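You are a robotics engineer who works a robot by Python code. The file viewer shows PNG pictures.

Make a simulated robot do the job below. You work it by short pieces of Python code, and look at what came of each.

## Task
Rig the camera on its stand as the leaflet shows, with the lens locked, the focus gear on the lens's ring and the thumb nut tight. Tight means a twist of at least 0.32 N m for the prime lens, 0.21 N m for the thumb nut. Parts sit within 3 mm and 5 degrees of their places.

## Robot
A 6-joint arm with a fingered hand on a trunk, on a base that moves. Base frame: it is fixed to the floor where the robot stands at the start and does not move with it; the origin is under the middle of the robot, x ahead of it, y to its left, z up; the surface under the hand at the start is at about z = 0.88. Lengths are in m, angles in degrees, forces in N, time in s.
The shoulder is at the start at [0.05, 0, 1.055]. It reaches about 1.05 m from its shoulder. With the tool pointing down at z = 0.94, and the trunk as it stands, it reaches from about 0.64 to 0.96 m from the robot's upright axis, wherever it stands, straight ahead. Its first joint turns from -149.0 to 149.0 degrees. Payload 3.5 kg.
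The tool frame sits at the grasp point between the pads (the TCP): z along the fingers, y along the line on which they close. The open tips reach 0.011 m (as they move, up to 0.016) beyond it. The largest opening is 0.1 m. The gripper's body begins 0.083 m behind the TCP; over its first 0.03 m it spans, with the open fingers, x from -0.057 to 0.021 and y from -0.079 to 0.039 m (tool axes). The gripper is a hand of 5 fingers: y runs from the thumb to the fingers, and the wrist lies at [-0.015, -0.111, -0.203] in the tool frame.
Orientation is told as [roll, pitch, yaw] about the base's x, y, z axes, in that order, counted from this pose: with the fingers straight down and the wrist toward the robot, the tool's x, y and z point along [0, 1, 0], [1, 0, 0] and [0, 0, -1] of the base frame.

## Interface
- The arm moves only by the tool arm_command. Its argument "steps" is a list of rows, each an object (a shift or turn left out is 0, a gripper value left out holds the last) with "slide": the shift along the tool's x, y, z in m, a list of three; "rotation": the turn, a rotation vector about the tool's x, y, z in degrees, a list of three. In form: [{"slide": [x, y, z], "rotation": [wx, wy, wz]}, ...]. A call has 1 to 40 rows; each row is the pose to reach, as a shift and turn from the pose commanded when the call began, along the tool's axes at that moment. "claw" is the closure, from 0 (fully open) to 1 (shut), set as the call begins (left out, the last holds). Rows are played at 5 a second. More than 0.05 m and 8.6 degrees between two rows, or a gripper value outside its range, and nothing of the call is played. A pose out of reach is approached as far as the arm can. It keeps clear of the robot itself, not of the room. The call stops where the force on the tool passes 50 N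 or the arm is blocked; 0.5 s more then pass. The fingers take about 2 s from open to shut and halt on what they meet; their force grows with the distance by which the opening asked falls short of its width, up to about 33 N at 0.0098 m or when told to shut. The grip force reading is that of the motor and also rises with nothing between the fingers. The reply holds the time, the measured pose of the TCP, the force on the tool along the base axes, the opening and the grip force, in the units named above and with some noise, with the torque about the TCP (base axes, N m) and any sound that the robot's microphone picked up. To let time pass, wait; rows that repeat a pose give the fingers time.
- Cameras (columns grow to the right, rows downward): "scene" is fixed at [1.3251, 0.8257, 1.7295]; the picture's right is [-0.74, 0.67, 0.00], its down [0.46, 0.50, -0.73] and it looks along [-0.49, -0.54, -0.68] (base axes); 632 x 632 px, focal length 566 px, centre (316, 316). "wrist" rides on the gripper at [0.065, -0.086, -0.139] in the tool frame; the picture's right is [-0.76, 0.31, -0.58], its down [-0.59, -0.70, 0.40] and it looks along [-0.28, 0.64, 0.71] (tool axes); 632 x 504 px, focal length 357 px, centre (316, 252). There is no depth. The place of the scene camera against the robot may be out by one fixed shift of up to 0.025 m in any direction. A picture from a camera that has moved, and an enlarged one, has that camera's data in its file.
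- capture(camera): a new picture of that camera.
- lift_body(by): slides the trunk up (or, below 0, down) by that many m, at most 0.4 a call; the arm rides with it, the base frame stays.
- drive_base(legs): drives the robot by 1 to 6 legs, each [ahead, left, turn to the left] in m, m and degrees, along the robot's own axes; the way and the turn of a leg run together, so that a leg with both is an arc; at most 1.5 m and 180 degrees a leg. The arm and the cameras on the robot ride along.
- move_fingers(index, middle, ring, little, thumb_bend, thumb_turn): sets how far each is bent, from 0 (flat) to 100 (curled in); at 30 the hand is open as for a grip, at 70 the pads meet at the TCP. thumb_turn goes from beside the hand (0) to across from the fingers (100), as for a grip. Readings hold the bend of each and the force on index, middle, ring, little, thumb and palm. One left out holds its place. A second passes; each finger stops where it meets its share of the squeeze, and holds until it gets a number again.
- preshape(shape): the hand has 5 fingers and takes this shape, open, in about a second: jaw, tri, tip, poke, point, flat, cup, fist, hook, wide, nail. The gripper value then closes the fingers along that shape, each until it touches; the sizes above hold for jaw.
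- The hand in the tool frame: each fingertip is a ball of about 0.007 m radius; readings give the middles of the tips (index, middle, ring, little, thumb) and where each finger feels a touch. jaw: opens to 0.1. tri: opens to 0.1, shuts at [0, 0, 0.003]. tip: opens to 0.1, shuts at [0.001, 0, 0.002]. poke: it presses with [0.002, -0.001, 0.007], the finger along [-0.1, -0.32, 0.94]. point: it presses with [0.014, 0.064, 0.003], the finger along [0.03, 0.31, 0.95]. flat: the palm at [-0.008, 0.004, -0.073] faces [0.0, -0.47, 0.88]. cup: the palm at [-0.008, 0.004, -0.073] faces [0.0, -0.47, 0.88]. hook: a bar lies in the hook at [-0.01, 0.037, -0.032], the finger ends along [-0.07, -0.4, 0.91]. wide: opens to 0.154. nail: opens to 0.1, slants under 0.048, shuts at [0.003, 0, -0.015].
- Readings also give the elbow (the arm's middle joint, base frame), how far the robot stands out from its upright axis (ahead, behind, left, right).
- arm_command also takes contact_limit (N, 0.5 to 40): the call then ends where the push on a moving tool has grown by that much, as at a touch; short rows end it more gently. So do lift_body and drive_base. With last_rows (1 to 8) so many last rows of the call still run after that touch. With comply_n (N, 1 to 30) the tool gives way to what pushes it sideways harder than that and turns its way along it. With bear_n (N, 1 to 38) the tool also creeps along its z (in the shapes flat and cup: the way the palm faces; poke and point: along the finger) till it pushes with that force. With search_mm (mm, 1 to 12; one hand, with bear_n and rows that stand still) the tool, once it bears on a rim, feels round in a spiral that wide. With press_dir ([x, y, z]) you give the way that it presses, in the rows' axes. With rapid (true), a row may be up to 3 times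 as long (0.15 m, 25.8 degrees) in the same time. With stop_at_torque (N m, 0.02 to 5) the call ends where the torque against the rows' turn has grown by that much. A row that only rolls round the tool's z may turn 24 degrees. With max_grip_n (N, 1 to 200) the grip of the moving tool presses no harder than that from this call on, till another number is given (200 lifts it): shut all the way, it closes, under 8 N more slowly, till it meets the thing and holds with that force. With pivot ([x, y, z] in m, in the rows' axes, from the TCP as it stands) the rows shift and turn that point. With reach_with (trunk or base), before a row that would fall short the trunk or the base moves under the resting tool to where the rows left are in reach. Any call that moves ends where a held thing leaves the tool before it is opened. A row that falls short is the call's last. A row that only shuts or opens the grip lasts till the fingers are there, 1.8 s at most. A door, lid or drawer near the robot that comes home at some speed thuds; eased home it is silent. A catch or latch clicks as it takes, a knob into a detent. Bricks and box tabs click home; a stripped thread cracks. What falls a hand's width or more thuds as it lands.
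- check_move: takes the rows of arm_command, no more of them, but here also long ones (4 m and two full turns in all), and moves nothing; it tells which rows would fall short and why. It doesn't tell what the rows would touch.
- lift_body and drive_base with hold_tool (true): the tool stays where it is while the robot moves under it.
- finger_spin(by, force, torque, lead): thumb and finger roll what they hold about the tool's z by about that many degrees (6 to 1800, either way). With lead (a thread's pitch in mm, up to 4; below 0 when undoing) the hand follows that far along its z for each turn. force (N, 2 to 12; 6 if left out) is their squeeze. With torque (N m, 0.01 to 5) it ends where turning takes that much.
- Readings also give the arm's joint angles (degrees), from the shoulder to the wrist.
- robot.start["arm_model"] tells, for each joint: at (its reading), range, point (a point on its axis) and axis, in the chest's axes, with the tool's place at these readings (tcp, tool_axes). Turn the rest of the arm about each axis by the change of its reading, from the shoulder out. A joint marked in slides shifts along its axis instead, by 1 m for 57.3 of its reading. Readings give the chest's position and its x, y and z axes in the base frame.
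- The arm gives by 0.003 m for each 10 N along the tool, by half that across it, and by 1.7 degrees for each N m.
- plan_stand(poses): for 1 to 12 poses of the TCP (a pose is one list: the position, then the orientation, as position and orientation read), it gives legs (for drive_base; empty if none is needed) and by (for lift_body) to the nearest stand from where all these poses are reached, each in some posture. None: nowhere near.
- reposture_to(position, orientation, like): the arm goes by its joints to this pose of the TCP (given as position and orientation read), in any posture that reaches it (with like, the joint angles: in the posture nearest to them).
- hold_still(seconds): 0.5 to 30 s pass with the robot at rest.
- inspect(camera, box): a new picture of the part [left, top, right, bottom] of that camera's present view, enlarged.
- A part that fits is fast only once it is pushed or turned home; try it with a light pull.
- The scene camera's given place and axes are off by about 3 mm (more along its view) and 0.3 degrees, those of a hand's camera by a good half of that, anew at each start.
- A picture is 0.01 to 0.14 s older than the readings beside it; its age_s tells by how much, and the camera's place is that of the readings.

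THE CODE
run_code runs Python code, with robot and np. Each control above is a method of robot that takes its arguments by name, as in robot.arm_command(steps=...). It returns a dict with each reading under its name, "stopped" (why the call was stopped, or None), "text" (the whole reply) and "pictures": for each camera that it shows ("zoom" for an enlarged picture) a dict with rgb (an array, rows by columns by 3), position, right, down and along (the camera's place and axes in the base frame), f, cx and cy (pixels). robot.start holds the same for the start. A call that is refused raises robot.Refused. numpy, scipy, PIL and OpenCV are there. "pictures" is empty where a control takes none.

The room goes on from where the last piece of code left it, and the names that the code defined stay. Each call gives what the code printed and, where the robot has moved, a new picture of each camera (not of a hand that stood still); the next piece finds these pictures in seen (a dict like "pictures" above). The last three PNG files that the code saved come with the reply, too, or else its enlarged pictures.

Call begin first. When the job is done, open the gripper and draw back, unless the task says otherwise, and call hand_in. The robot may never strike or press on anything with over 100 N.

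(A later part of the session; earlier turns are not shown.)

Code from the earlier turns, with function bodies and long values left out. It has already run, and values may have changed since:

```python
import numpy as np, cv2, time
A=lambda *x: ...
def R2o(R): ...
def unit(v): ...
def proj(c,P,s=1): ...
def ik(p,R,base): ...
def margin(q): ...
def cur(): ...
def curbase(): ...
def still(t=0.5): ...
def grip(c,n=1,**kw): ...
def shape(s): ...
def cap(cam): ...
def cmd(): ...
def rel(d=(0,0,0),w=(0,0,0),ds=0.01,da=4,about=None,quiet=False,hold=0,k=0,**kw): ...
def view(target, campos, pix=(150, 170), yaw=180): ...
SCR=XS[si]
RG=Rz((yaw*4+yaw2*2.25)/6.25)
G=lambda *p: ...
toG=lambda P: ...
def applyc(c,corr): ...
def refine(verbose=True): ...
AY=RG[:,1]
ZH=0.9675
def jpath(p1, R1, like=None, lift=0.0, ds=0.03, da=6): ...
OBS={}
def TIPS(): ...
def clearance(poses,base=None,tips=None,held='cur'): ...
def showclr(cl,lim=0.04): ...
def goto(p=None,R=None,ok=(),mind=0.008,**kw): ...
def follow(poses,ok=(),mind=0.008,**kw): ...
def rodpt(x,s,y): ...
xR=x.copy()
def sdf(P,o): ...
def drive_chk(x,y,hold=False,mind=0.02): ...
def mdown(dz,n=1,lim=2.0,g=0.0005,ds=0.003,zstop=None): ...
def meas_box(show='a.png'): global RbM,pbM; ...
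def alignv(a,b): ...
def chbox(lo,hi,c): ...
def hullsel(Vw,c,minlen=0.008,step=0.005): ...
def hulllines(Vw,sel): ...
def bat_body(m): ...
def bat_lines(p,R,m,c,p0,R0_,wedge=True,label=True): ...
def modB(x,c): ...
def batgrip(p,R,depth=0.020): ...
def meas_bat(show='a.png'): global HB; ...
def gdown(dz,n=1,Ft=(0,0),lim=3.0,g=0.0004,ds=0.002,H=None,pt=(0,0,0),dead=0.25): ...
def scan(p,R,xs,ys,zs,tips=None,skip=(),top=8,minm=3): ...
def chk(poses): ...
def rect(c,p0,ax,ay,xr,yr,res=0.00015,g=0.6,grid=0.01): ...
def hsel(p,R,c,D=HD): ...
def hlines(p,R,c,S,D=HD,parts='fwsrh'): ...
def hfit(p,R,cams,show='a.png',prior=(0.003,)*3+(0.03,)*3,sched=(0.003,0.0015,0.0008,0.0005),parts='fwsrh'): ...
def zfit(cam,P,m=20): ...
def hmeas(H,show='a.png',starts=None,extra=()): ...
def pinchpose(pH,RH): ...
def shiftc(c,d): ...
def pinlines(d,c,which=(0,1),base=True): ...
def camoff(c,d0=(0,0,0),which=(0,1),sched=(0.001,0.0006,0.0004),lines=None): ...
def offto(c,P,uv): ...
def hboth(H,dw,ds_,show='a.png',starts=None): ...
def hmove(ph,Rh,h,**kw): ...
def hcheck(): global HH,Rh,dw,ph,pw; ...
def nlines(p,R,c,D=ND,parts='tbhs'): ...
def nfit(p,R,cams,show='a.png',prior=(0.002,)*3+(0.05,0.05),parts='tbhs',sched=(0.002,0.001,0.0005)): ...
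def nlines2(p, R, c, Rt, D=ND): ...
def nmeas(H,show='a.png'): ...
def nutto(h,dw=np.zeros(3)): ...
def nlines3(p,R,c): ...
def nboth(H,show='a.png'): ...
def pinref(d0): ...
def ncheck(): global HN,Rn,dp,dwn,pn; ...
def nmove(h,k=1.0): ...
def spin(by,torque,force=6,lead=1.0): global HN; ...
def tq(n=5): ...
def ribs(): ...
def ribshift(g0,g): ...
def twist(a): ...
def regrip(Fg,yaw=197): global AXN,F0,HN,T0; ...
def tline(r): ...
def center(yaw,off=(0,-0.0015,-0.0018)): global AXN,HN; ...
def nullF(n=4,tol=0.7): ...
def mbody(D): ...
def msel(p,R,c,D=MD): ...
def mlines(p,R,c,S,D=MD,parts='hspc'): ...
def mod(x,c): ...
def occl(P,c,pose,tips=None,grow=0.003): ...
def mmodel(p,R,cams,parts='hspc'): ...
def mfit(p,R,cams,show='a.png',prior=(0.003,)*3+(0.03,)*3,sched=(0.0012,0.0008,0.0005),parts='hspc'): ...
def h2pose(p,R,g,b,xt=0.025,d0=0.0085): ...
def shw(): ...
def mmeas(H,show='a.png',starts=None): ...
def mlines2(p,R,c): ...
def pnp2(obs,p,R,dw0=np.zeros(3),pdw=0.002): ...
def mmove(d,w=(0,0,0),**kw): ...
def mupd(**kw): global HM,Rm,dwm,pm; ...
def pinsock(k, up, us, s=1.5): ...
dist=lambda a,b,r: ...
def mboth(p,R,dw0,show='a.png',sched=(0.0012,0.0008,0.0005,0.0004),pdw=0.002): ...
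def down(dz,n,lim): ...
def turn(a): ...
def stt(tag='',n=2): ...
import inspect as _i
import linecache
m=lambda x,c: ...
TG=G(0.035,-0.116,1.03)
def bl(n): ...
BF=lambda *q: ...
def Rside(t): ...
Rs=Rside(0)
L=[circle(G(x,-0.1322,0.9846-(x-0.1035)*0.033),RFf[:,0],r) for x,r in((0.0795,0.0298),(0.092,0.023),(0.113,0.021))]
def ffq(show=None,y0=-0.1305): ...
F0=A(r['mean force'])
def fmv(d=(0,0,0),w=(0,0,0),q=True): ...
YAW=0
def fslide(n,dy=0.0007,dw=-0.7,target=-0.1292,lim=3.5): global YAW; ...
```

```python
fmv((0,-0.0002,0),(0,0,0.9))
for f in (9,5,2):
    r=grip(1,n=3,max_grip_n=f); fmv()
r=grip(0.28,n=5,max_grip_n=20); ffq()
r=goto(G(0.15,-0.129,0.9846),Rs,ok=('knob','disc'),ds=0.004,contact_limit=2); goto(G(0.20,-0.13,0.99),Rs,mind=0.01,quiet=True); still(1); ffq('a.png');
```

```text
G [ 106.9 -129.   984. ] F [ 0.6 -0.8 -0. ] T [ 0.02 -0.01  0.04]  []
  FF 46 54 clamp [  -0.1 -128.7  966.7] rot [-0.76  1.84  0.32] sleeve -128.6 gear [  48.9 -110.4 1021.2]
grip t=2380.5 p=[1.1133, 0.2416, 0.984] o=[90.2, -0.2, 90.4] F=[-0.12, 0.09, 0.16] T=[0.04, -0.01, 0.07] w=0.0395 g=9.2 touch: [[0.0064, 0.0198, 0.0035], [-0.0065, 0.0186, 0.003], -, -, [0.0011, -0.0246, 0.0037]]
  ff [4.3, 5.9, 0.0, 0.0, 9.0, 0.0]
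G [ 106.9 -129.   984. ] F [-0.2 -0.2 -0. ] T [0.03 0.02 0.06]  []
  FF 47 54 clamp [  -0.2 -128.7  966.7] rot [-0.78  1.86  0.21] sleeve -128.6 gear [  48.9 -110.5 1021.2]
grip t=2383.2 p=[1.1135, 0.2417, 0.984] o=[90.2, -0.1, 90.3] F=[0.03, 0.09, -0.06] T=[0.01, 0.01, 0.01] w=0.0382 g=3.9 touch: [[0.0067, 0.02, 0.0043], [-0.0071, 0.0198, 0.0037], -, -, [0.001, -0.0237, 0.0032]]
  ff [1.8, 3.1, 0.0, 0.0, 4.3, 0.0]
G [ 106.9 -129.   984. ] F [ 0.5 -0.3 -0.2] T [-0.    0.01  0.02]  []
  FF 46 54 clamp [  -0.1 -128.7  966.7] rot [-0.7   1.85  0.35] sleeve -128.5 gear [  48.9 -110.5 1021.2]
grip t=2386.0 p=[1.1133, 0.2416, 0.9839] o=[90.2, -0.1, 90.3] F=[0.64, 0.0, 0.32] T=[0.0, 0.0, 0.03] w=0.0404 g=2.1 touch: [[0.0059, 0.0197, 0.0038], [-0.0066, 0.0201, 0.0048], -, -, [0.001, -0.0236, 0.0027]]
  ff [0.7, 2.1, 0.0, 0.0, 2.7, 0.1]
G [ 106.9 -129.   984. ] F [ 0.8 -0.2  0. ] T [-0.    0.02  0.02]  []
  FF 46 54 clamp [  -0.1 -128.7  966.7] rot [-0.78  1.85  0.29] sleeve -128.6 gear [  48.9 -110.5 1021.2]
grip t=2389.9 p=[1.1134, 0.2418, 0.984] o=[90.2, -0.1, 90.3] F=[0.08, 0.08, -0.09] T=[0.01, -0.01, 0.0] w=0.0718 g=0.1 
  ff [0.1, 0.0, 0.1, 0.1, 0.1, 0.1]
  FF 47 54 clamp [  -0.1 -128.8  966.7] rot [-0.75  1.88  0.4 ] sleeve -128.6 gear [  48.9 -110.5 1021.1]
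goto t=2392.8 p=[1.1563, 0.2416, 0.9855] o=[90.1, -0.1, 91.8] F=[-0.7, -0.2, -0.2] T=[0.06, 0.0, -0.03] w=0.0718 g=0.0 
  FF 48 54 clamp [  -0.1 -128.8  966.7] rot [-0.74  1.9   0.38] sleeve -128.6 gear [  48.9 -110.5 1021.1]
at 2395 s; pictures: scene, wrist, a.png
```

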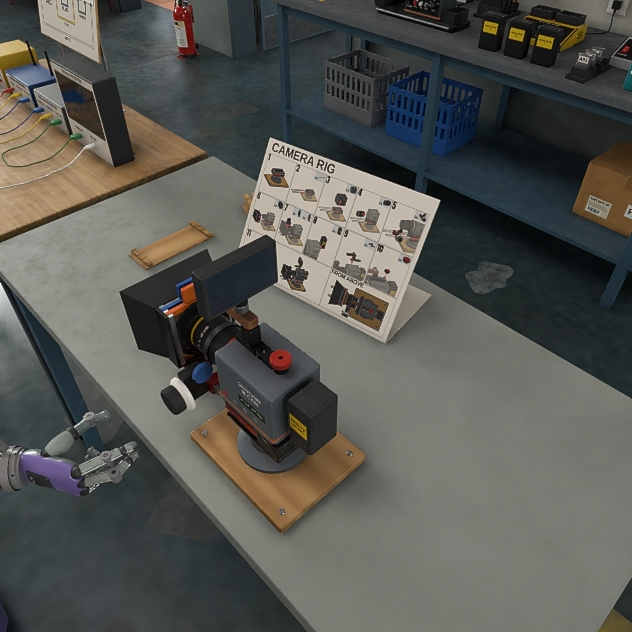

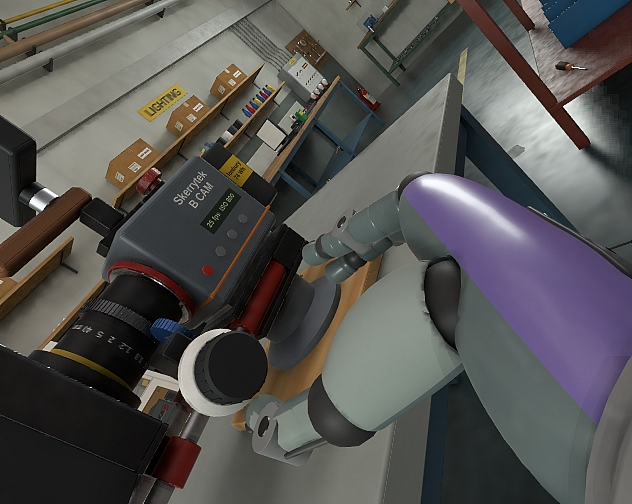

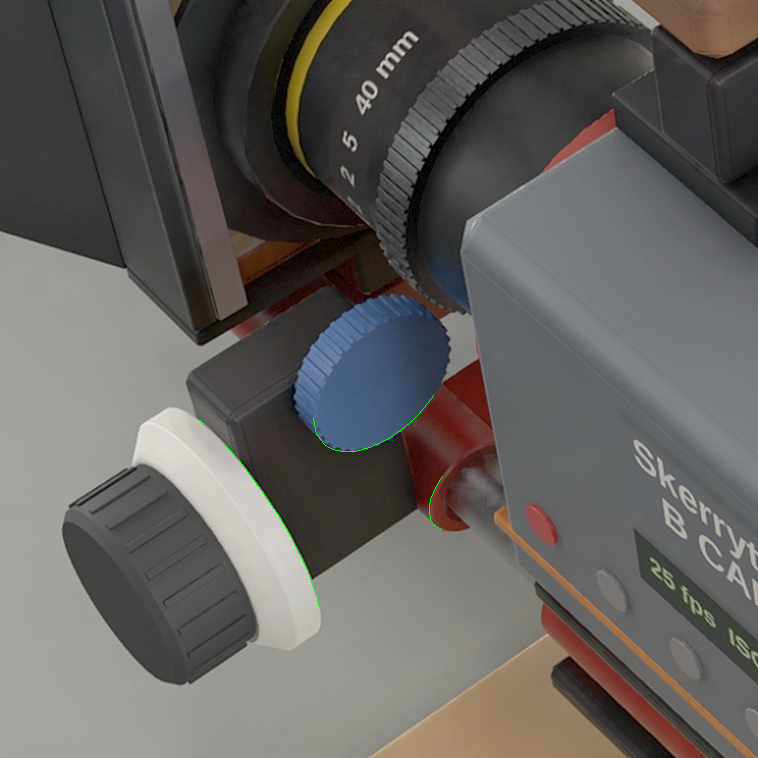

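```python
goto(A(1.20,0.13,1.06),Rs,mind=0.03,quiet=True)
shape('jaw')
p,R=view(TG,G(0.22,-0.116,1.22),(170,150),125)
poses,q0,q1=jpath(A(1.23,-0.05,1.16),R); print(q0.round(0),q1.round(0),showclr(clearance(poses),0.1)); follow(poses,mind=0.03)
drive_chk(1.85,-0.10)
goto(p+A(0.01,0,0.08),R,mind=0.04,quiet=True); goto(p,R,mind=0.04); still(0.5)
co=refine(); ca=applyc(look('wrist',G(0.035,-0.118,1.028),0.09),co)
draw(bright(ca,.6),'a.png',[],s=1.3)
cf=applyc(look('wrist',G(0.03,-0.09,0.975),0.10),co); draw(bright(cf,.5),'b.png',[],s=1.3)
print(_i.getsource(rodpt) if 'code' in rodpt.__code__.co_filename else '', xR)
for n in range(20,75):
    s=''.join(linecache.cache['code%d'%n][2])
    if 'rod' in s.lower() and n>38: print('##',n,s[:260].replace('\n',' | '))
```

```text
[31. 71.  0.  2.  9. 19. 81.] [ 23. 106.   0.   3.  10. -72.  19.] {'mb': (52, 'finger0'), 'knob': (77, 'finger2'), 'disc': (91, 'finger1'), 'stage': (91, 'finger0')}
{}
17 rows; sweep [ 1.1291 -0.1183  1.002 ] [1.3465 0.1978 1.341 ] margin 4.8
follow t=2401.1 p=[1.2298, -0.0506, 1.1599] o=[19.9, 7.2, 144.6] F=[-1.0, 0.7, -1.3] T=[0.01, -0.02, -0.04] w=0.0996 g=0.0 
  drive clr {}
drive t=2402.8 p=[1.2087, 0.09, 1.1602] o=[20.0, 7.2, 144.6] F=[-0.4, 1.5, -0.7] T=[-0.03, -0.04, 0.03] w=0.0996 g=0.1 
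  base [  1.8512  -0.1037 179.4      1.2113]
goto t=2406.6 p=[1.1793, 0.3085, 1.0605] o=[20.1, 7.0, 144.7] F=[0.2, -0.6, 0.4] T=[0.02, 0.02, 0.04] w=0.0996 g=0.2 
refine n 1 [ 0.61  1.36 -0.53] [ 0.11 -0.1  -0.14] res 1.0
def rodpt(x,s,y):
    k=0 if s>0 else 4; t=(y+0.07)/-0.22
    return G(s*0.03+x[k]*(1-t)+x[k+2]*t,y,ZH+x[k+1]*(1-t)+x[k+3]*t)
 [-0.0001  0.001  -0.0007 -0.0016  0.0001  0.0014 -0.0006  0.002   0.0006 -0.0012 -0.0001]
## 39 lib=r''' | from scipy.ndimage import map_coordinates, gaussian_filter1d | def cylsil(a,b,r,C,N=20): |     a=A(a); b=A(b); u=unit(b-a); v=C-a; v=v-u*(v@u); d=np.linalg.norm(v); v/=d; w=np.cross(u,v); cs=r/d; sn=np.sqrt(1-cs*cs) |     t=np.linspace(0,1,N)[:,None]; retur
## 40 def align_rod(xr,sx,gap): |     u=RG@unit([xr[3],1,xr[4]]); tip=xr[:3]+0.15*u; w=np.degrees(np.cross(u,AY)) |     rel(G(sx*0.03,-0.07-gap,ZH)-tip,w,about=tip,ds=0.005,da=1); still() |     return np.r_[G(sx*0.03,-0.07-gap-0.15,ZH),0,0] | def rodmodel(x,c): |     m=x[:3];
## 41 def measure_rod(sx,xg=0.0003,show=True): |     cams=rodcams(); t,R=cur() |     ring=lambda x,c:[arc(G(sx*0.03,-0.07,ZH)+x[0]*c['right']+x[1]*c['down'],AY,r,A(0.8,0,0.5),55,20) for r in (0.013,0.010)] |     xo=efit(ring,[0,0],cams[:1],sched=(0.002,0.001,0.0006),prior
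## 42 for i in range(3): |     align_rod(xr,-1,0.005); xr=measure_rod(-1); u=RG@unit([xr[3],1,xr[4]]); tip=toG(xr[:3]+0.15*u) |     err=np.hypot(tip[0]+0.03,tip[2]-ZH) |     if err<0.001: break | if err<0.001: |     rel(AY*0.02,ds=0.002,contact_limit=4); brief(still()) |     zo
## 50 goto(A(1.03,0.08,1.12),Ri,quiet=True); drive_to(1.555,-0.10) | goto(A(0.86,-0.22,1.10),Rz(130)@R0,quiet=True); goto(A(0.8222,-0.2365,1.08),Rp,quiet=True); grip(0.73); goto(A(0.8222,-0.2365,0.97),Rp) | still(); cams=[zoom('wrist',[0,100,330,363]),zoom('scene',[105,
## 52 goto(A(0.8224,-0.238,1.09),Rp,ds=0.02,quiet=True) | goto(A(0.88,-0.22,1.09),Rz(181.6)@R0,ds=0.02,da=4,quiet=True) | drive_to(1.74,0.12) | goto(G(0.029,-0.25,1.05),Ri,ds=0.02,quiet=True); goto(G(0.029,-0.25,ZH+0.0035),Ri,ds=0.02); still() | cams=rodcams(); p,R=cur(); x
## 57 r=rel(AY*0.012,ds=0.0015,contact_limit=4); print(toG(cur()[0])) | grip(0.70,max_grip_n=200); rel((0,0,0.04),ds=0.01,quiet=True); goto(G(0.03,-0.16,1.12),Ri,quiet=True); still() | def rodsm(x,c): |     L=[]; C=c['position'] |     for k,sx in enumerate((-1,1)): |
at 2407 s; pictures: scene, wrist, a.png, b.png
```

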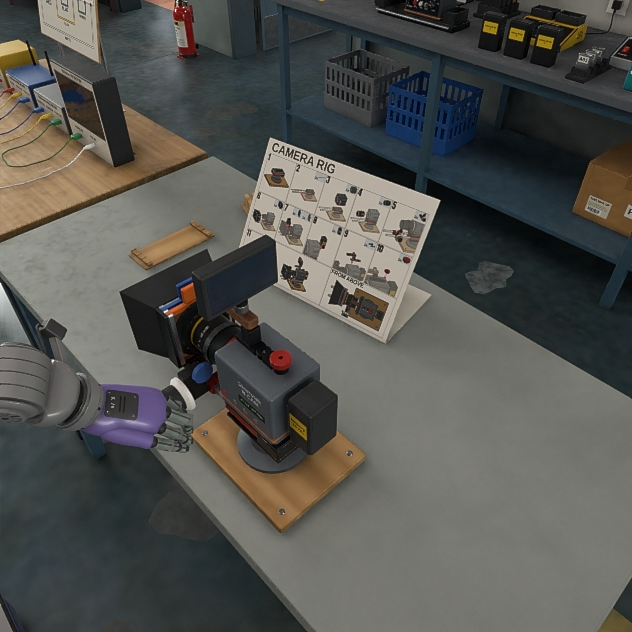

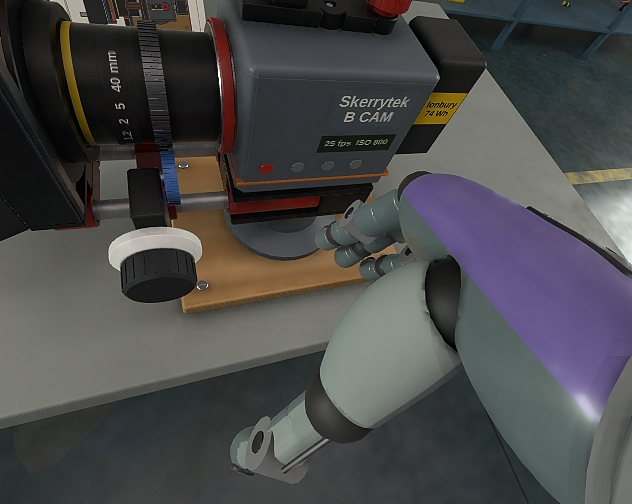

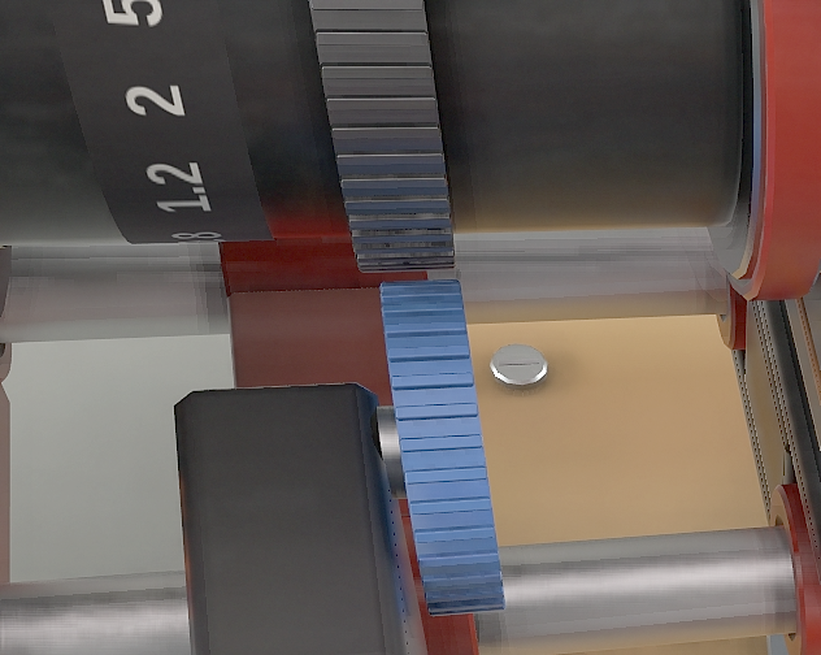

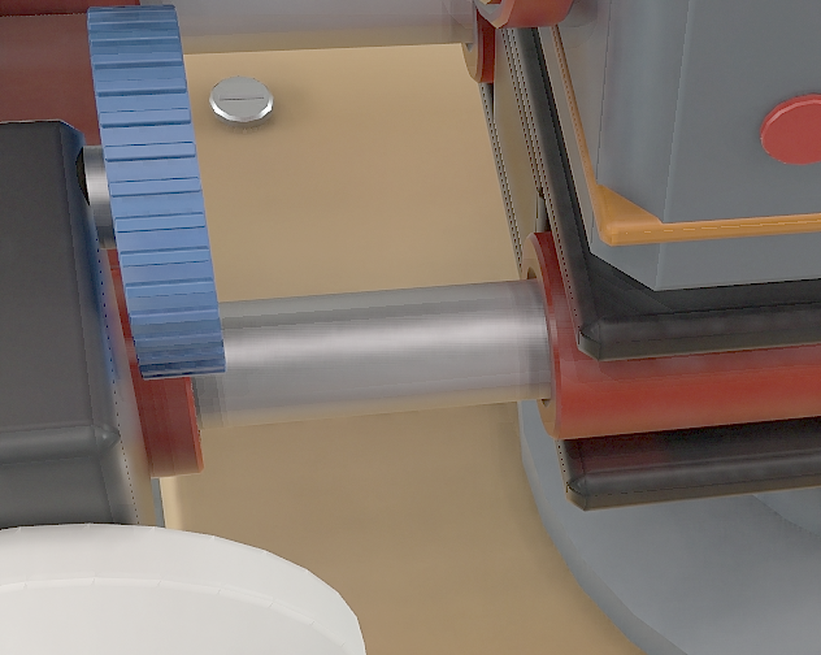

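```python
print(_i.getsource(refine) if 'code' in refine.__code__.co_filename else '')
p,R=cmd()
goto(p+A(0.02,-0.03,0.06),R,mind=0.04,quiet=True)
p2_,R2_=view(G(0,-0.28,0.967),G(0.235,-0.31,1.19),(150,250),140)
print(toG(p2_),showclr(clearance([(p2_,R2_)]),0.08))
goto(p2_+A(0.01,0,0.05),R2_,mind=0.04,quiet=True); goto(p2_,R2_,mind=0.03); still(0.5)
co=refine(); cr=applyc(look('wrist',G(0,-0.28,0.967),0.12),co)
L=[circle(G(s*0.03,-0.2905,ZH-0.0015),AY,0.0075) for s in(1,-1)]
draw(bright(cr,.6),'a.png',L,s=1.4);
```

```text
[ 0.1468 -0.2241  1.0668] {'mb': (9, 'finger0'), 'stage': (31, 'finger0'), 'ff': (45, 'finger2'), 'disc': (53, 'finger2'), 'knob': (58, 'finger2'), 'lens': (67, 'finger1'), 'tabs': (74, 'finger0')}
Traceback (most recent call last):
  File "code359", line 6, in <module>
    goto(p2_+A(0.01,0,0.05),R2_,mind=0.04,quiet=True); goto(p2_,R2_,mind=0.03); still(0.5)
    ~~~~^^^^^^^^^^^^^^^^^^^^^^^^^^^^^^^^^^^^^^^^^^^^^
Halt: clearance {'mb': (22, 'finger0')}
at 2409 s; pictures: scene, wrist
```

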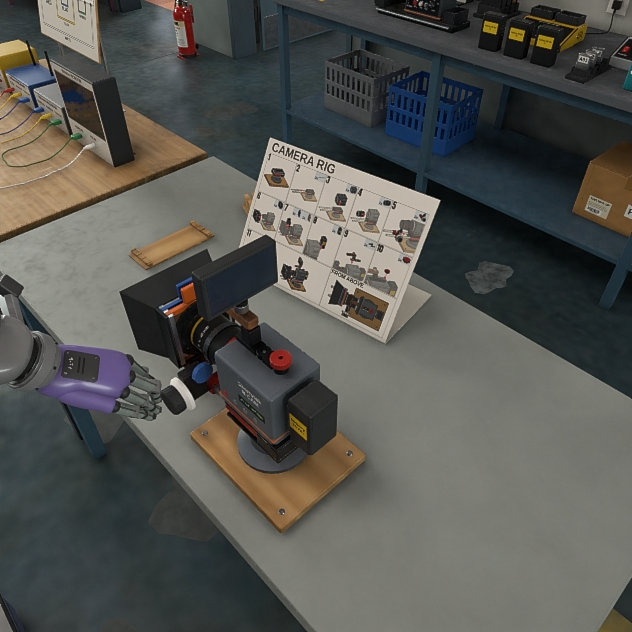

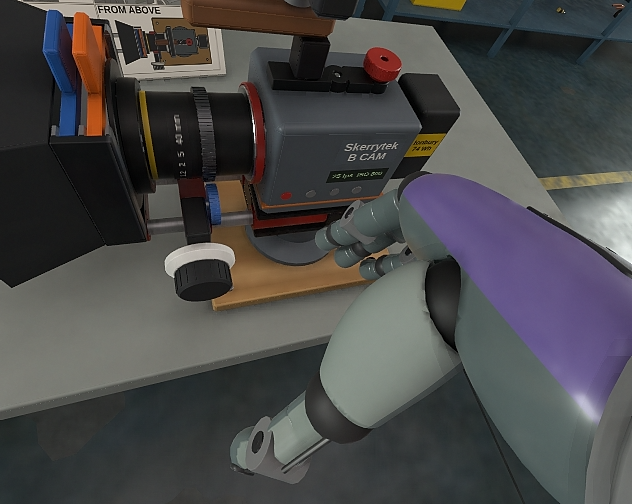

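```python
TR=G(0,-0.29,0.967); res=[]
for cp in [G(0.28,-0.30,1.17),G(0.30,-0.30,1.20),G(0.26,-0.32,1.22)]:
    for pix in [(90,200),(120,160)]:
        for yaw in (100,115,130):
            p,R=view(TR,cp,pix,yaw); q=max(ik(p,R,curbase()),key=margin); cl=clearance([(p,R)]); mn=min(v[0] for v in cl.values())
            print(toG(cp).round(2),pix,yaw,toG(p).round(3),R2o(R).round(0),q.round(0),round(margin(q)),showclr(cl,0.06))
```

```text
[ 0.28 -0.3   1.17] (90, 200) 100 [ 0.218 -0.242  1.018] [ 35.   2. 122.] [ 27.  86.   0.  -1.  10. -40.  38.] -4 {}
[ 0.28 -0.3   1.17] (90, 200) 115 [ 0.211 -0.225  1.029] [ 29.  -5. 130.] [ 28.  87.   0.  -0.  11. -38.  25.] -2 {}
[ 0.28 -0.3   1.17] (90, 200) 130 [ 0.202 -0.212  1.042] [ 23. -12. 137.] [ 28.  88.   0.   0.  12. -36.  13.] 0 {'knob': (58, 'finger1')}
[ 0.28 -0.3   1.17] (120, 160) 100 [ 0.222 -0.253  1.013] [ 33.   6. 128.] [ 28.  87.   0.  -0.  15. -46.  29.] -2 {}
[ 0.28 -0.3   1.17] (120, 160) 115 [ 0.216 -0.235  1.022] [ 27.  -1. 135.] [ 28.  88.   0.   0.  14. -44.  19.] 0 {}
[ 0.28 -0.3   1.17] (120, 160) 130 [ 0.209 -0.22   1.033] [ 20.  -7. 142.] [ 29.  89.   0.   1.  14. -42.   8.] 2 {'knob': (57, 'finger1')}
[ 0.3 -0.3  1.2] (90, 200) 100 [ 0.244 -0.243  1.045] [ 34.   4. 122.] [ 28.  90.   0.  -2.   9. -46.  38.] -8 {}
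[ 0.3 -0.3  1.2] (90, 200) 115 [ 0.236 -0.226  1.056] [ 28.  -4. 129.] [ 29.  91.   0.  -1.  10. -43.  25.] -6 {}
[ 0.3 -0.3  1.2] (90, 200) 130 [ 0.226 -0.213  1.069] [ 21. -11. 138.] [ 30.  92.   0.  -1.  11. -41.  13.] -4 {}
[ 0.3 -0.3  1.2] (120, 160) 100 [ 0.247 -0.254  1.041] [ 32.   7. 128.] [ 29.  91.   0.  -1.  14. -52.  30.] -6 {}
[ 0.3 -0.3  1.2] (120, 160) 115 [ 0.241 -0.236  1.049] [ 26.   0. 135.] [ 30.  92.   0.  -1.  13. -50.  19.] -3 {}
[ 0.3 -0.3  1.2] (120, 160) 130 [ 0.233 -0.221  1.06 ] [ 19.  -6. 142.] [ 30.  93.   0.  -0.  13. -48.   9.] -1 {}
[ 0.26 -0.32  1.22] (90, 200) 100 [ 0.224 -0.257  1.062] [ 27.   6. 118.] [ 23.  94.   0.  -1.  -3. -54.  49.] -2 {}
[ 0.26 -0.32  1.22] (90, 200) 115 [ 0.216 -0.239  1.072] [ 22.  -1. 127.] [ 24.  95.   0.   0.  -3. -52.  36.] 0 {}
[ 0.26 -0.32  1.22] (90, 200) 130 [ 0.206 -0.225  1.084] [ 16.  -7. 136.] [ 24.  96.   0.   1.  -2. -49.  24.] 2 {}
[ 0.26 -0.32  1.22] (120, 160) 100 [ 0.228 -0.269  1.057] [ 26.  10. 124.] [ 24.  95.   0.  -0.   3. -59.  42.] 0 {}
[ 0.26 -0.32  1.22] (120, 160) 115 [ 0.222 -0.25   1.065] [ 20.   3. 131.] [ 25.  95.   0.   1.   2. -57.  30.] 2 {}
[ 0.26 -0.32  1.22] (120, 160) 130 [ 0.213 -0.234  1.076] [ 14.  -2. 139.] [ 25.  96.   0.   1.   1. -55.  19.] 5 {}
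at 2409 s; pictures: none, as the robot has not moved
```

```python
drive_chk(1.87,-0.27,hold=True)
p,R=view(TR,G(0.28,-0.30,1.17),(90,200),112)
goto(p+A(0,0,0.07),R,mind=0.04,quiet=True); goto(p,R,mind=0.04); still(0.5)
co=refine(); cr=applyc(look('wrist',G(0,-0.28,0.967),0.12),co)
L=[circle(G(s*0.03,-0.2905,ZH-0.0015),AY,0.0075) for s in(1,-1)]
draw(bright(cr,.6),'a.png',L,s=1.4);
cq=applyc(look('wrist',G(0.03,-0.17,0.967),0.14),co)
L=[circle(G(0.03,-0.07,ZH),AY,0.013),circle(G(0.0299,-0.1288-0.0134,0.9657),AY,0.0118),circle(G(0.0296,-0.1834-0.0125,0.9665),AY,0.0124)]
draw(bright(cq,.5),'b.png',L,s=1.4);
```

```text
drive clr {}
drive t=2412.5 p=[1.1983, 0.2796, 1.1194] o=[20.1, 7.1, 144.8] F=[0.4, 0.3, -0.4] T=[-0.02, 0.0, 0.01] w=0.0996 g=0.0 
  base [  1.8674  -0.2668 179.2      1.2111]
goto t=2415.7 p=[1.2227, 0.1457, 1.0255] o=[30.1, -4.0, 128.1] F=[0.3, -0.6, 0.2] T=[-0.03, -0.01, 0.02] w=0.0996 g=0.1
at 2416 s; pictures: scene, wrist, a.png, b.png
```

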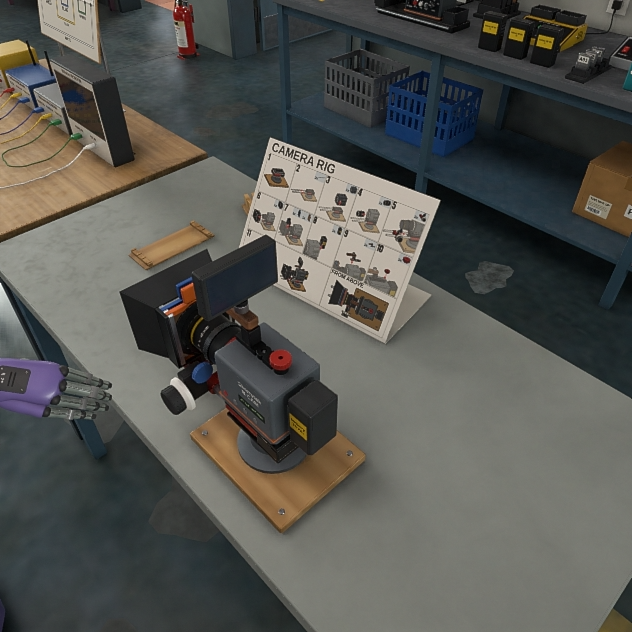

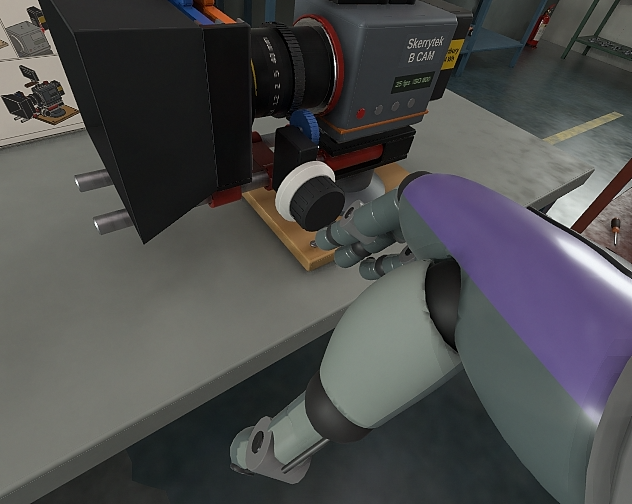

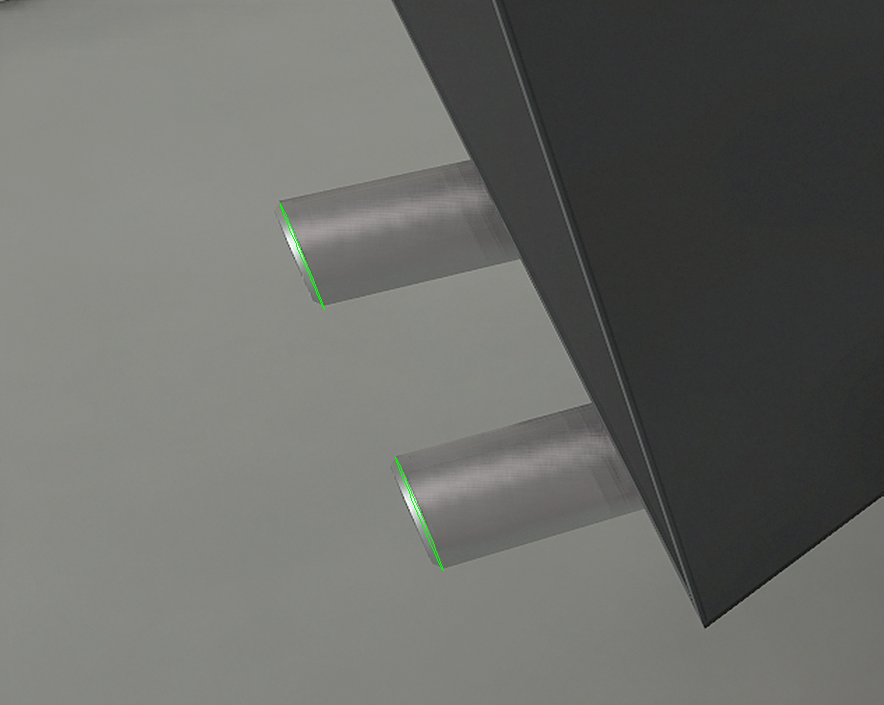

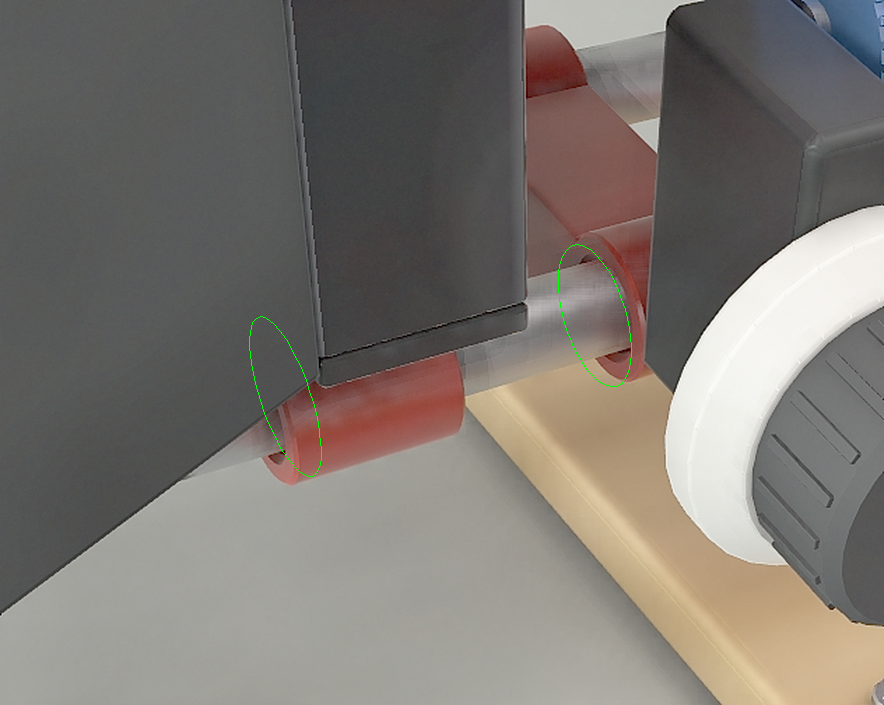

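```python
def avgview(P,size,n=8):
    cs=[look('wrist',P,size) for i in range(1)]
    c=dict(cs[0]); w=[]
    for i in range(n):
        still(0.5); k=cap('wrist'); w.append((k['position'],k['along'],k['right']))
    k0=np.mean([x[0] for x in w],0)
    print('pos',(toG(k0)*1000).round(2),'sd',(np.std([x[0] for x in w],0)*1000).round(2),'along',np.mean([x[1] for x in w],0).round(4),'sd',np.std([x[1] for x in w],0).round(4),'this',(toG(c['position'])*1000).round(2),c['along'].round(4))
    c['position']=k0
    al=unit(np.mean([x[1] for x in w],0)); ri=np.mean([x[2] for x in w],0); ri=unit(ri-al*(ri@al)); 
    if np.abs(c['along']-al).max()<0.02: c['along']=al; c['right']=ri; c['down']=np.cross(al,ri)
    return c
goto(cmd()[0]+AY*0.01,mind=0.04,quiet=True); still(0.5)
V1=avgview(G(0,-0.29,0.967),0.10)
goto(cmd()[0]+AY*0.22,mind=0.035,quiet=True); still(0.5)
V2=avgview(G(0,-0.07,0.967),0.10)
a=draw(bright(V1,.6),'a.png',[circle(G(s*0.03,-0.290,ZH-0.0015),AY,0.0068) for s in(1,-1)],s=1.5)
b=draw(bright(V2,.5),'b.png',[circle(G(s*0.03,-0.07,ZH),AY,r) for s in(1,-1) for r in (0.0125,)],s=1.5)
```

```text
pos [ 281.11 -284.83 1174.66] sd [0. 0. 0.] along [-0.521   0.4725 -0.7108] sd [0. 0. 0.] this [ 281.11 -284.73 1174.66] [-0.5211  0.4724 -0.7108]
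pos [ 282.45  -66.18 1173.43] sd [0.   0.   0.04] along [-0.5207  0.4718 -0.7115] sd [0. 0. 0.] this [ 282.45  -66.18 1173.35] [-0.5207  0.4718 -0.7115]
at 2429 s; pictures: scene, wrist, a.png, b.png
```

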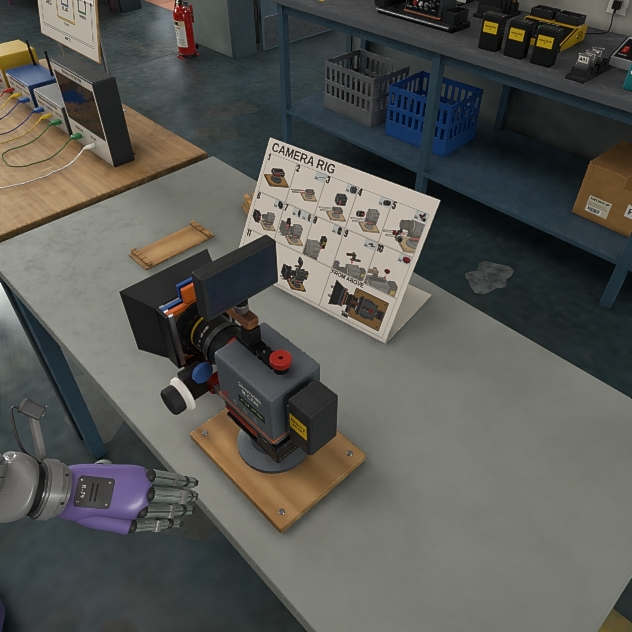

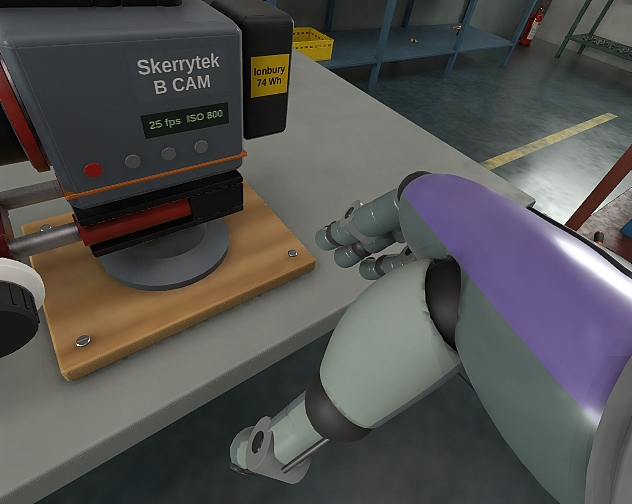

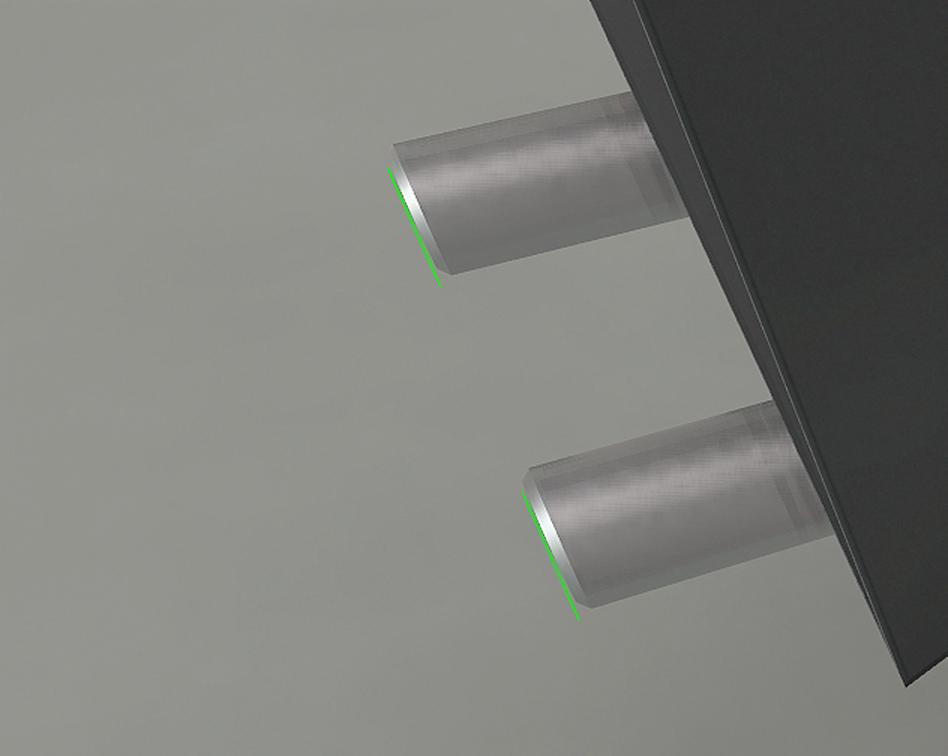

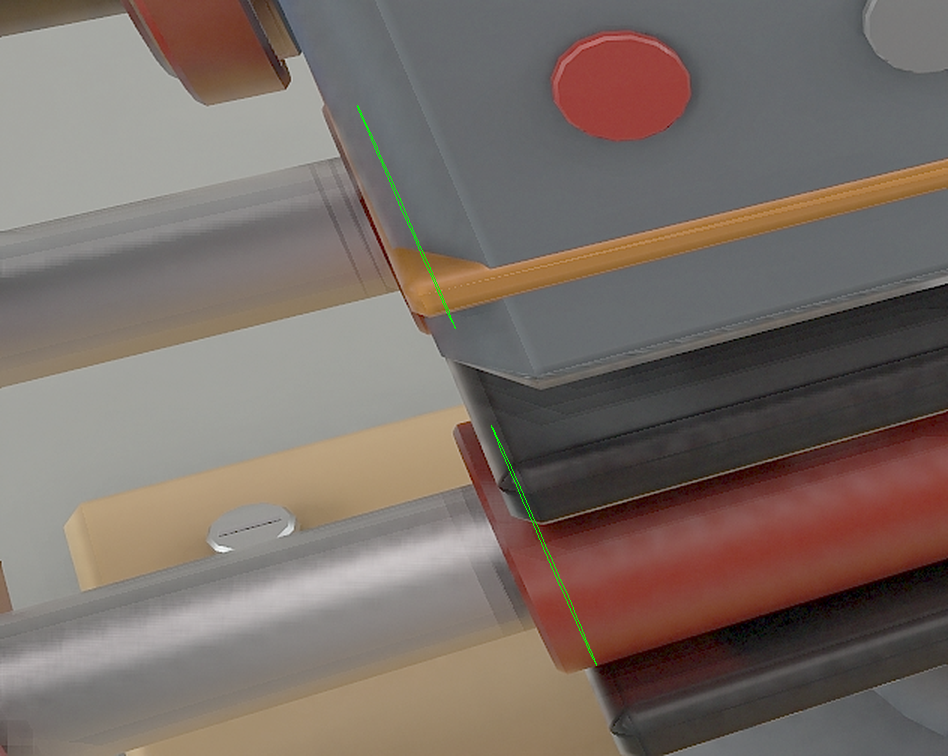

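```python
print([ (toG(P)*1000).round(1) for P in SCR])
hm=np.zeros((504,632),np.uint8); cv2.fillPoly(hm,[np.array([(305,225),(345,190),(400,165),(470,170),(632,240),(632,504),(220,504),(220,430),(300,385),(340,290)])],1)
c0=cap('wrist'); pT,RT=cur()
def simcam(p,R):
    c=dict(c0); D=R@RT.T; c['position']=p+D@(c0['position']-pT)
    for k in('right','down','along'): c[k]=D@c0[k]
    return c
def vis(c,P):
    u,v=proj(c,P)
    if not(15<u<617 and 15<v<490) or hm[int(v),int(u)]: return False
    t=np.linspace(0.04,1,120)[:,None]; S=P+(c['position']-P)*t
    return all(sdf(S,OBS[k]).min()>0 for k in('knob','disc','ff','stage','body','ffc'))
res=[]
for cp in [(0.30,-0.28,1.15),(0.33,-0.30,1.10),(0.30,-0.34,1.17),(0.34,-0.25,1.14),(0.28,-0.26,1.08)]:
    for pix in [(50,120),(50,170),(80,90),(60,230)]:
        for yaw in (95,110,125,140):
            p,R=view(TR,G(*cp),pix,yaw); c=simcam(p,R); n=[i for i,P in enumerate(SCR) if vis(c,P)]
            if len(n)<2: continue
            mn=min(v[0] for v in clearance([(p,R)],A(1.87,-0.40,180,1.21)).values())
            q=max(ik(p,R,A(1.87,-0.40,180,1.21)),key=margin)
            if mn>0.04 and margin(q)>3: res.append((cp,pix,yaw,p,R)); print(len(res)-1,cp,pix,yaw,n,toG(p).round(2),R2o(R).round(0),q.round(0),round(margin(q)),round(mn,3))
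```

```text
[array([ -75. , -100. ,  898.4]), array([-75. , 100. , 898.4]), array([ 75. , 100. , 898.4]), array([  75. , -100. ,  898.4])]
0 (0.3, -0.28, 1.15) (50, 120) 95 [1, 2, 3] [ 0.25 -0.23  0.99] [ 32.   8. 125.] [ 53.  86.   0.  11.  29. -56.   5.] 30 0.1
1 (0.3, -0.28, 1.15) (50, 120) 110 [1, 2, 3] [ 0.24 -0.21  1.  ] [ 26.   0. 131.] [ 53.  87.   0.  12.  29. -52.  -5.] 29 0.086
2 (0.3, -0.28, 1.15) (50, 120) 125 [1, 3] [ 0.24 -0.2   1.01] [ 21.  -6. 136.] [ 53.  88.   0.  12.  30. -49. -15.] 27 0.074
3 (0.3, -0.28, 1.15) (50, 120) 140 [1, 3] [ 0.23 -0.18  1.02] [ 14. -12. 143.] [ 52.  88.   0.  12.  32. -46. -25.] 26 0.067
4 (0.3, -0.28, 1.15) (50, 170) 95 [1, 2, 3] [ 0.24 -0.23  0.99] [ 36.   6. 122.] [ 53.  86.   0.  11.  32. -51.   7.] 32 0.091
5 (0.3, -0.28, 1.15) (50, 170) 110 [1, 3] [ 0.23 -0.21  1.  ] [ 31.  -3. 128.] [ 53.  86.   0.  12.  34. -48.  -5.] 30 0.076
6 (0.3, -0.28, 1.15) (50, 170) 125 [1, 3] [ 0.23 -0.2   1.02] [ 25. -10. 134.] [ 53.  87.   0.  12.  37. -45. -17.] 28 0.066
7 (0.3, -0.28, 1.15) (80, 90) 95 [1, 2, 3] [ 0.25 -0.24  0.99] [ 30.  10. 130.] [ 53.  87.   0.  12.  29. -60.   1.] 28 0.102
8 (0.3, -0.28, 1.15) (80, 90) 110 [1, 2, 3] [ 0.25 -0.22  1.  ] [ 25.   3. 135.] [ 53.  87.   0.  12.  29. -57.  -8.] 26 0.088
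9 (0.3, -0.28, 1.15) (80, 90) 125 [1, 3] [ 0.24 -0.2   1.01] [ 19.  -3. 140.] [ 52.  88.   0.  13.  29. -54. -17.] 25 0.075
10 (0.3, -0.28, 1.15) (80, 90) 140 [1, 3] [ 0.23 -0.19  1.02] [ 13.  -8. 146.] [ 52.  89.   0.  13.  30. -51. -26.] 25 0.066
11 (0.3, -0.28, 1.15) (60, 230) 95 [1, 2, 3] [ 0.23 -0.23  1.  ] [ 42.   3. 118.] [ 52.  85.   0.  11.  38. -45.   8.] 33 0.08
12 (0.3, -0.28, 1.15) (60, 230) 110 [1, 3] [ 0.22 -0.21  1.01] [ 38.  -6. 124.] [ 53.  85.   0.  11.  42. -42.  -6.] 31 0.066
13 (0.33, -0.3, 1.1) (50, 120) 95 [1, 2, 3] [ 0.26 -0.24  0.95] [ 37.  -1. 124.] [ 54.  81.   0.  10.  42. -44.  -7.] 37 0.103
14 (0.33, -0.3, 1.1) (50, 120) 110 [1, 2, 3] [ 0.25 -0.22  0.96] [ 31.  -8. 129.] [ 54.  81.   0.  10.  43. -41. -17.] 36 0.098
15 (0.33, -0.3, 1.1) (50, 120) 125 [1, 3] [ 0.25 -0.21  0.98] [ 26. -15. 133.] [ 54.  82.   0.  10.  45. -38. -27.] 35 0.089
16 (0.33, -0.3, 1.1) (50, 120) 140 [1, 3] [ 0.24 -0.2   0.99] [ 19. -21. 139.] [ 54.  83.   0.  10.  48. -36. -37.] 35 0.081
17 (0.33, -0.3, 1.1) (50, 170) 95 [1, 2, 3] [ 0.25 -0.24  0.96] [ 42.  -3. 121.] [ 54.  80.   0.   9.  47. -40.  -7.] 38 0.101
18 (0.33, -0.3, 1.1) (50, 170) 110 [1, 3] [ 0.24 -0.22  0.97] [ 37. -11. 125.] [ 54.  80.   0.  10.  50. -37. -19.] 37 0.09
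19 (0.33, -0.3, 1.1) (50, 170) 125 [1, 3] [ 0.24 -0.21  0.99] [ 31. -19. 131.] [ 54.  81.   0.  10.  54. -35. -32.] 36 0.081
20 (0.33, -0.3, 1.1) (80, 90) 95 [1, 2, 3] [ 0.26 -0.25  0.95] [ 35.   0. 130.] [ 54.  81.   0.  10.  41. -48. -10.] 35 0.098
21 (0.33, -0.3, 1.1) (80, 90) 110 [1, 2, 3] [ 0.26 -0.23  0.96] [ 29.  -6. 133.] [ 54.  82.   0.  10.  41. -45. -19.] 34 0.099
22 (0.33, -0.3, 1.1) (80, 90) 125 [1, 3] [ 0.25 -0.21  0.97] [ 23. -12. 138.] [ 54.  83.   0.  11.  42. -42. -27.] 34 0.09
23 (0.33, -0.3, 1.1) (80, 90) 140 [1, 3] [ 0.25 -0.2   0.98] [ 16. -17. 143.] [ 54.  83.   0.  11.  43. -40. -36.] 33 0.082
24 (0.33, -0.3, 1.1) (60, 230) 95 [1, 2, 3] [ 0.24 -0.23  0.97] [ 49.  -5. 116.] [ 53.  78.   0.   9.  57. -35. -10.] 37 0.092
25 (0.33, -0.3, 1.1) (60, 230) 110 [1, 3] [ 0.23 -0.22  0.98] [ 44. -14. 122.] [ 54.  79.   0.  10.  62. -33. -25.] 37 0.081
26 (0.3, -0.34, 1.17) (50, 120) 95 [1, 2, 3] [ 0.27 -0.27  1.01] [ 26.   4. 118.] [ 49.  89.   0.   8.  16. -51.  17.] 32 0.133
27 (0.3, -0.34, 1.17) (50, 120) 110 [1, 2, 3] [ 0.26 -0.25  1.02] [ 21.  -3. 123.] [ 49.  89.   0.   8.  15. -47.   8.] 33 0.119
28 (0.3, -0.34, 1.17) (50, 120) 125 [1, 3] [ 0.26 -0.24  1.04] [ 15.  -9. 130.] [ 49.  90.   0.   9.  15. -44.  -1.] 34 0.111
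29 (0.3, -0.34, 1.17) (50, 120) 140 [1, 3] [ 0.25 -0.22  1.05] [  8. -14. 137.] [ 49.  91.   0.   9.  16. -41. -11.] 35 0.107
30 (0.3, -0.34, 1.17) (50, 170) 95 [1, 2, 3] [ 0.26 -0.27  1.02] [ 31.   1. 115.] [ 49.  88.   0.   8.  18. -45.  20.] 30 0.123
31 (0.3, -0.34, 1.17) (50, 170) 110 [1, 3] [ 0.25 -0.25  1.03] [ 25.  -7. 121.] [ 49.  89.   0.   8.  19. -42.   8.] 32 0.112
32 (0.3, -0.34, 1.17) (50, 170) 125 [1, 3] [ 0.24 -0.23  1.05] [ 19. -13. 128.] [ 49.  89.   0.   8.  21. -39.  -3.] 33 0.105
33 (0.3, -0.34, 1.17) (50, 170) 140 [1, 3] [ 0.23 -0.22  1.06] [ 12. -19. 136.] [ 49.  90.   0.   9.  24. -36. -15.] 35 0.102
34 (0.3, -0.34, 1.17) (80, 90) 95 [1, 2, 3] [ 0.27 -0.28  1.01] [ 25.   7. 122.] [ 49.  89.   0.   8.  18. -55.  13.] 34 0.136
35 (0.3, -0.34, 1.17) (80, 90) 110 [1, 2, 3] [ 0.26 -0.26  1.02] [ 19.   0. 127.] [ 49.  90.   0.   9.  16. -52.   4.] 35 0.122
36 (0.3, -0.34, 1.17) (80, 90) 125 [1, 3] [ 0.26 -0.24  1.03] [ 13.  -5. 133.] [ 49.  91.   0.   9.  15. -49.  -4.] 36 0.112
37 (0.3, -0.34, 1.17) (80, 90) 140 [1, 3] [ 0.25 -0.23  1.05] [  6. -10. 139.] [ 48.  91.   0.   9.  15. -46. -12.] 37 0.105
38 (0.3, -0.34, 1.17) (60, 230) 95 [1, 2, 3] [ 0.24 -0.26  1.03] [ 37.  -3. 111.] [ 48.  87.   0.   7.  22. -38.  21.] 29 0.113
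39 (0.3, -0.34, 1.17) (60, 230) 110 [1, 3] [ 0.24 -0.24  1.04] [ 31. -11. 119.] [ 49.  87.   0.   8.  26. -35.   6.] 31 0.104
40 (0.3, -0.34, 1.17) (60, 230) 125 [1, 3] [ 0.23 -0.23  1.05] [ 25. -19. 127.] [ 49.  88.   0.   8.  31. -33.  -9.] 33 0.099
41 (0.3, -0.34, 1.17) (60, 230) 140 [1, 3] [ 0.22 -0.22  1.07] [ 17. -25. 136.] [ 49.  89.   0.   9.  36. -32. -24.] 35 0.086
42 (0.34, -0.25, 1.14) (50, 120) 95 [1, 2, 3] [ 0.28 -0.21  0.98] [ 36.   7. 130.] [ 57.  85.   0.  12.  38. -59.  -5.] 28 0.118
43 (0.34, -0.25, 1.14) (50, 120) 110 [1, 2, 3] [ 0.27 -0.19  0.99] [ 31.  -1. 134.] [ 57.  86.   0.  12.  40. -55. -15.] 26 0.106
44 (0.34, -0.25, 1.14) (50, 120) 125 [1, 3] [ 0.26 -0.18  1.  ] [ 26.  -8. 139.] [ 57.  86.   0.  13.  41. -52. -25.] 25 0.096
45 (0.34, -0.25, 1.14) (50, 170) 95 [1, 2, 3] [ 0.27 -0.21  0.99] [ 41.   5. 126.] [ 57.  84.   0.  12.  43. -55.  -3.] 29 0.11
46 (0.34, -0.25, 1.14) (50, 170) 110 [1, 2, 3] [ 0.26 -0.19  1.  ] [ 36.  -3. 131.] [ 57.  85.   0.  12.  45. -52. -15.] 27 0.098
47 (0.34, -0.25, 1.14) (50, 170) 125 [1, 3] [ 0.25 -0.18  1.01] [ 30. -11. 137.] [ 57.  85.   0.  13.  48. -49. -26.] 26 0.088
48 (0.34, -0.25, 1.14) (80, 90) 95 [1, 2, 3] [ 0.28 -0.22  0.98] [ 35.   8. 135.] [ 57.  85.   0.  13.  38. -63.  -9.] 25 0.118
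49 (0.34, -0.25, 1.14) (80, 90) 110 [1, 2, 3] [ 0.27 -0.2   0.99] [ 29.   1. 139.] [ 57.  86.   0.  13.  38. -60. -18.] 24 0.106
50 (0.34, -0.25, 1.14) (80, 90) 125 [1, 3] [ 0.26 -0.18  1.  ] [ 23.  -5. 144.] [ 57.  87.   0.  13.  39. -57. -27.] 23 0.097
51 (0.34, -0.25, 1.14) (80, 90) 140 [1, 3] [ 0.26 -0.17  1.01] [ 17. -11. 149.] [ 56.  87.   0.  13.  41. -54. -35.] 22 0.088
52 (0.34, -0.25, 1.14) (60, 230) 95 [1, 2, 3] [ 0.25 -0.21  0.99] [ 48.   4. 121.] [ 57.  83.   0.  11.  49. -49.  -1.] 31 0.1
53 (0.34, -0.25, 1.14) (60, 230) 110 [1, 3] [ 0.24 -0.19  1.01] [ 43.  -6. 127.] [ 57.  83.   0.  12.  53. -47. -16.] 28 0.088
at 2429 s; pictures: none, as the robot has not moved
```

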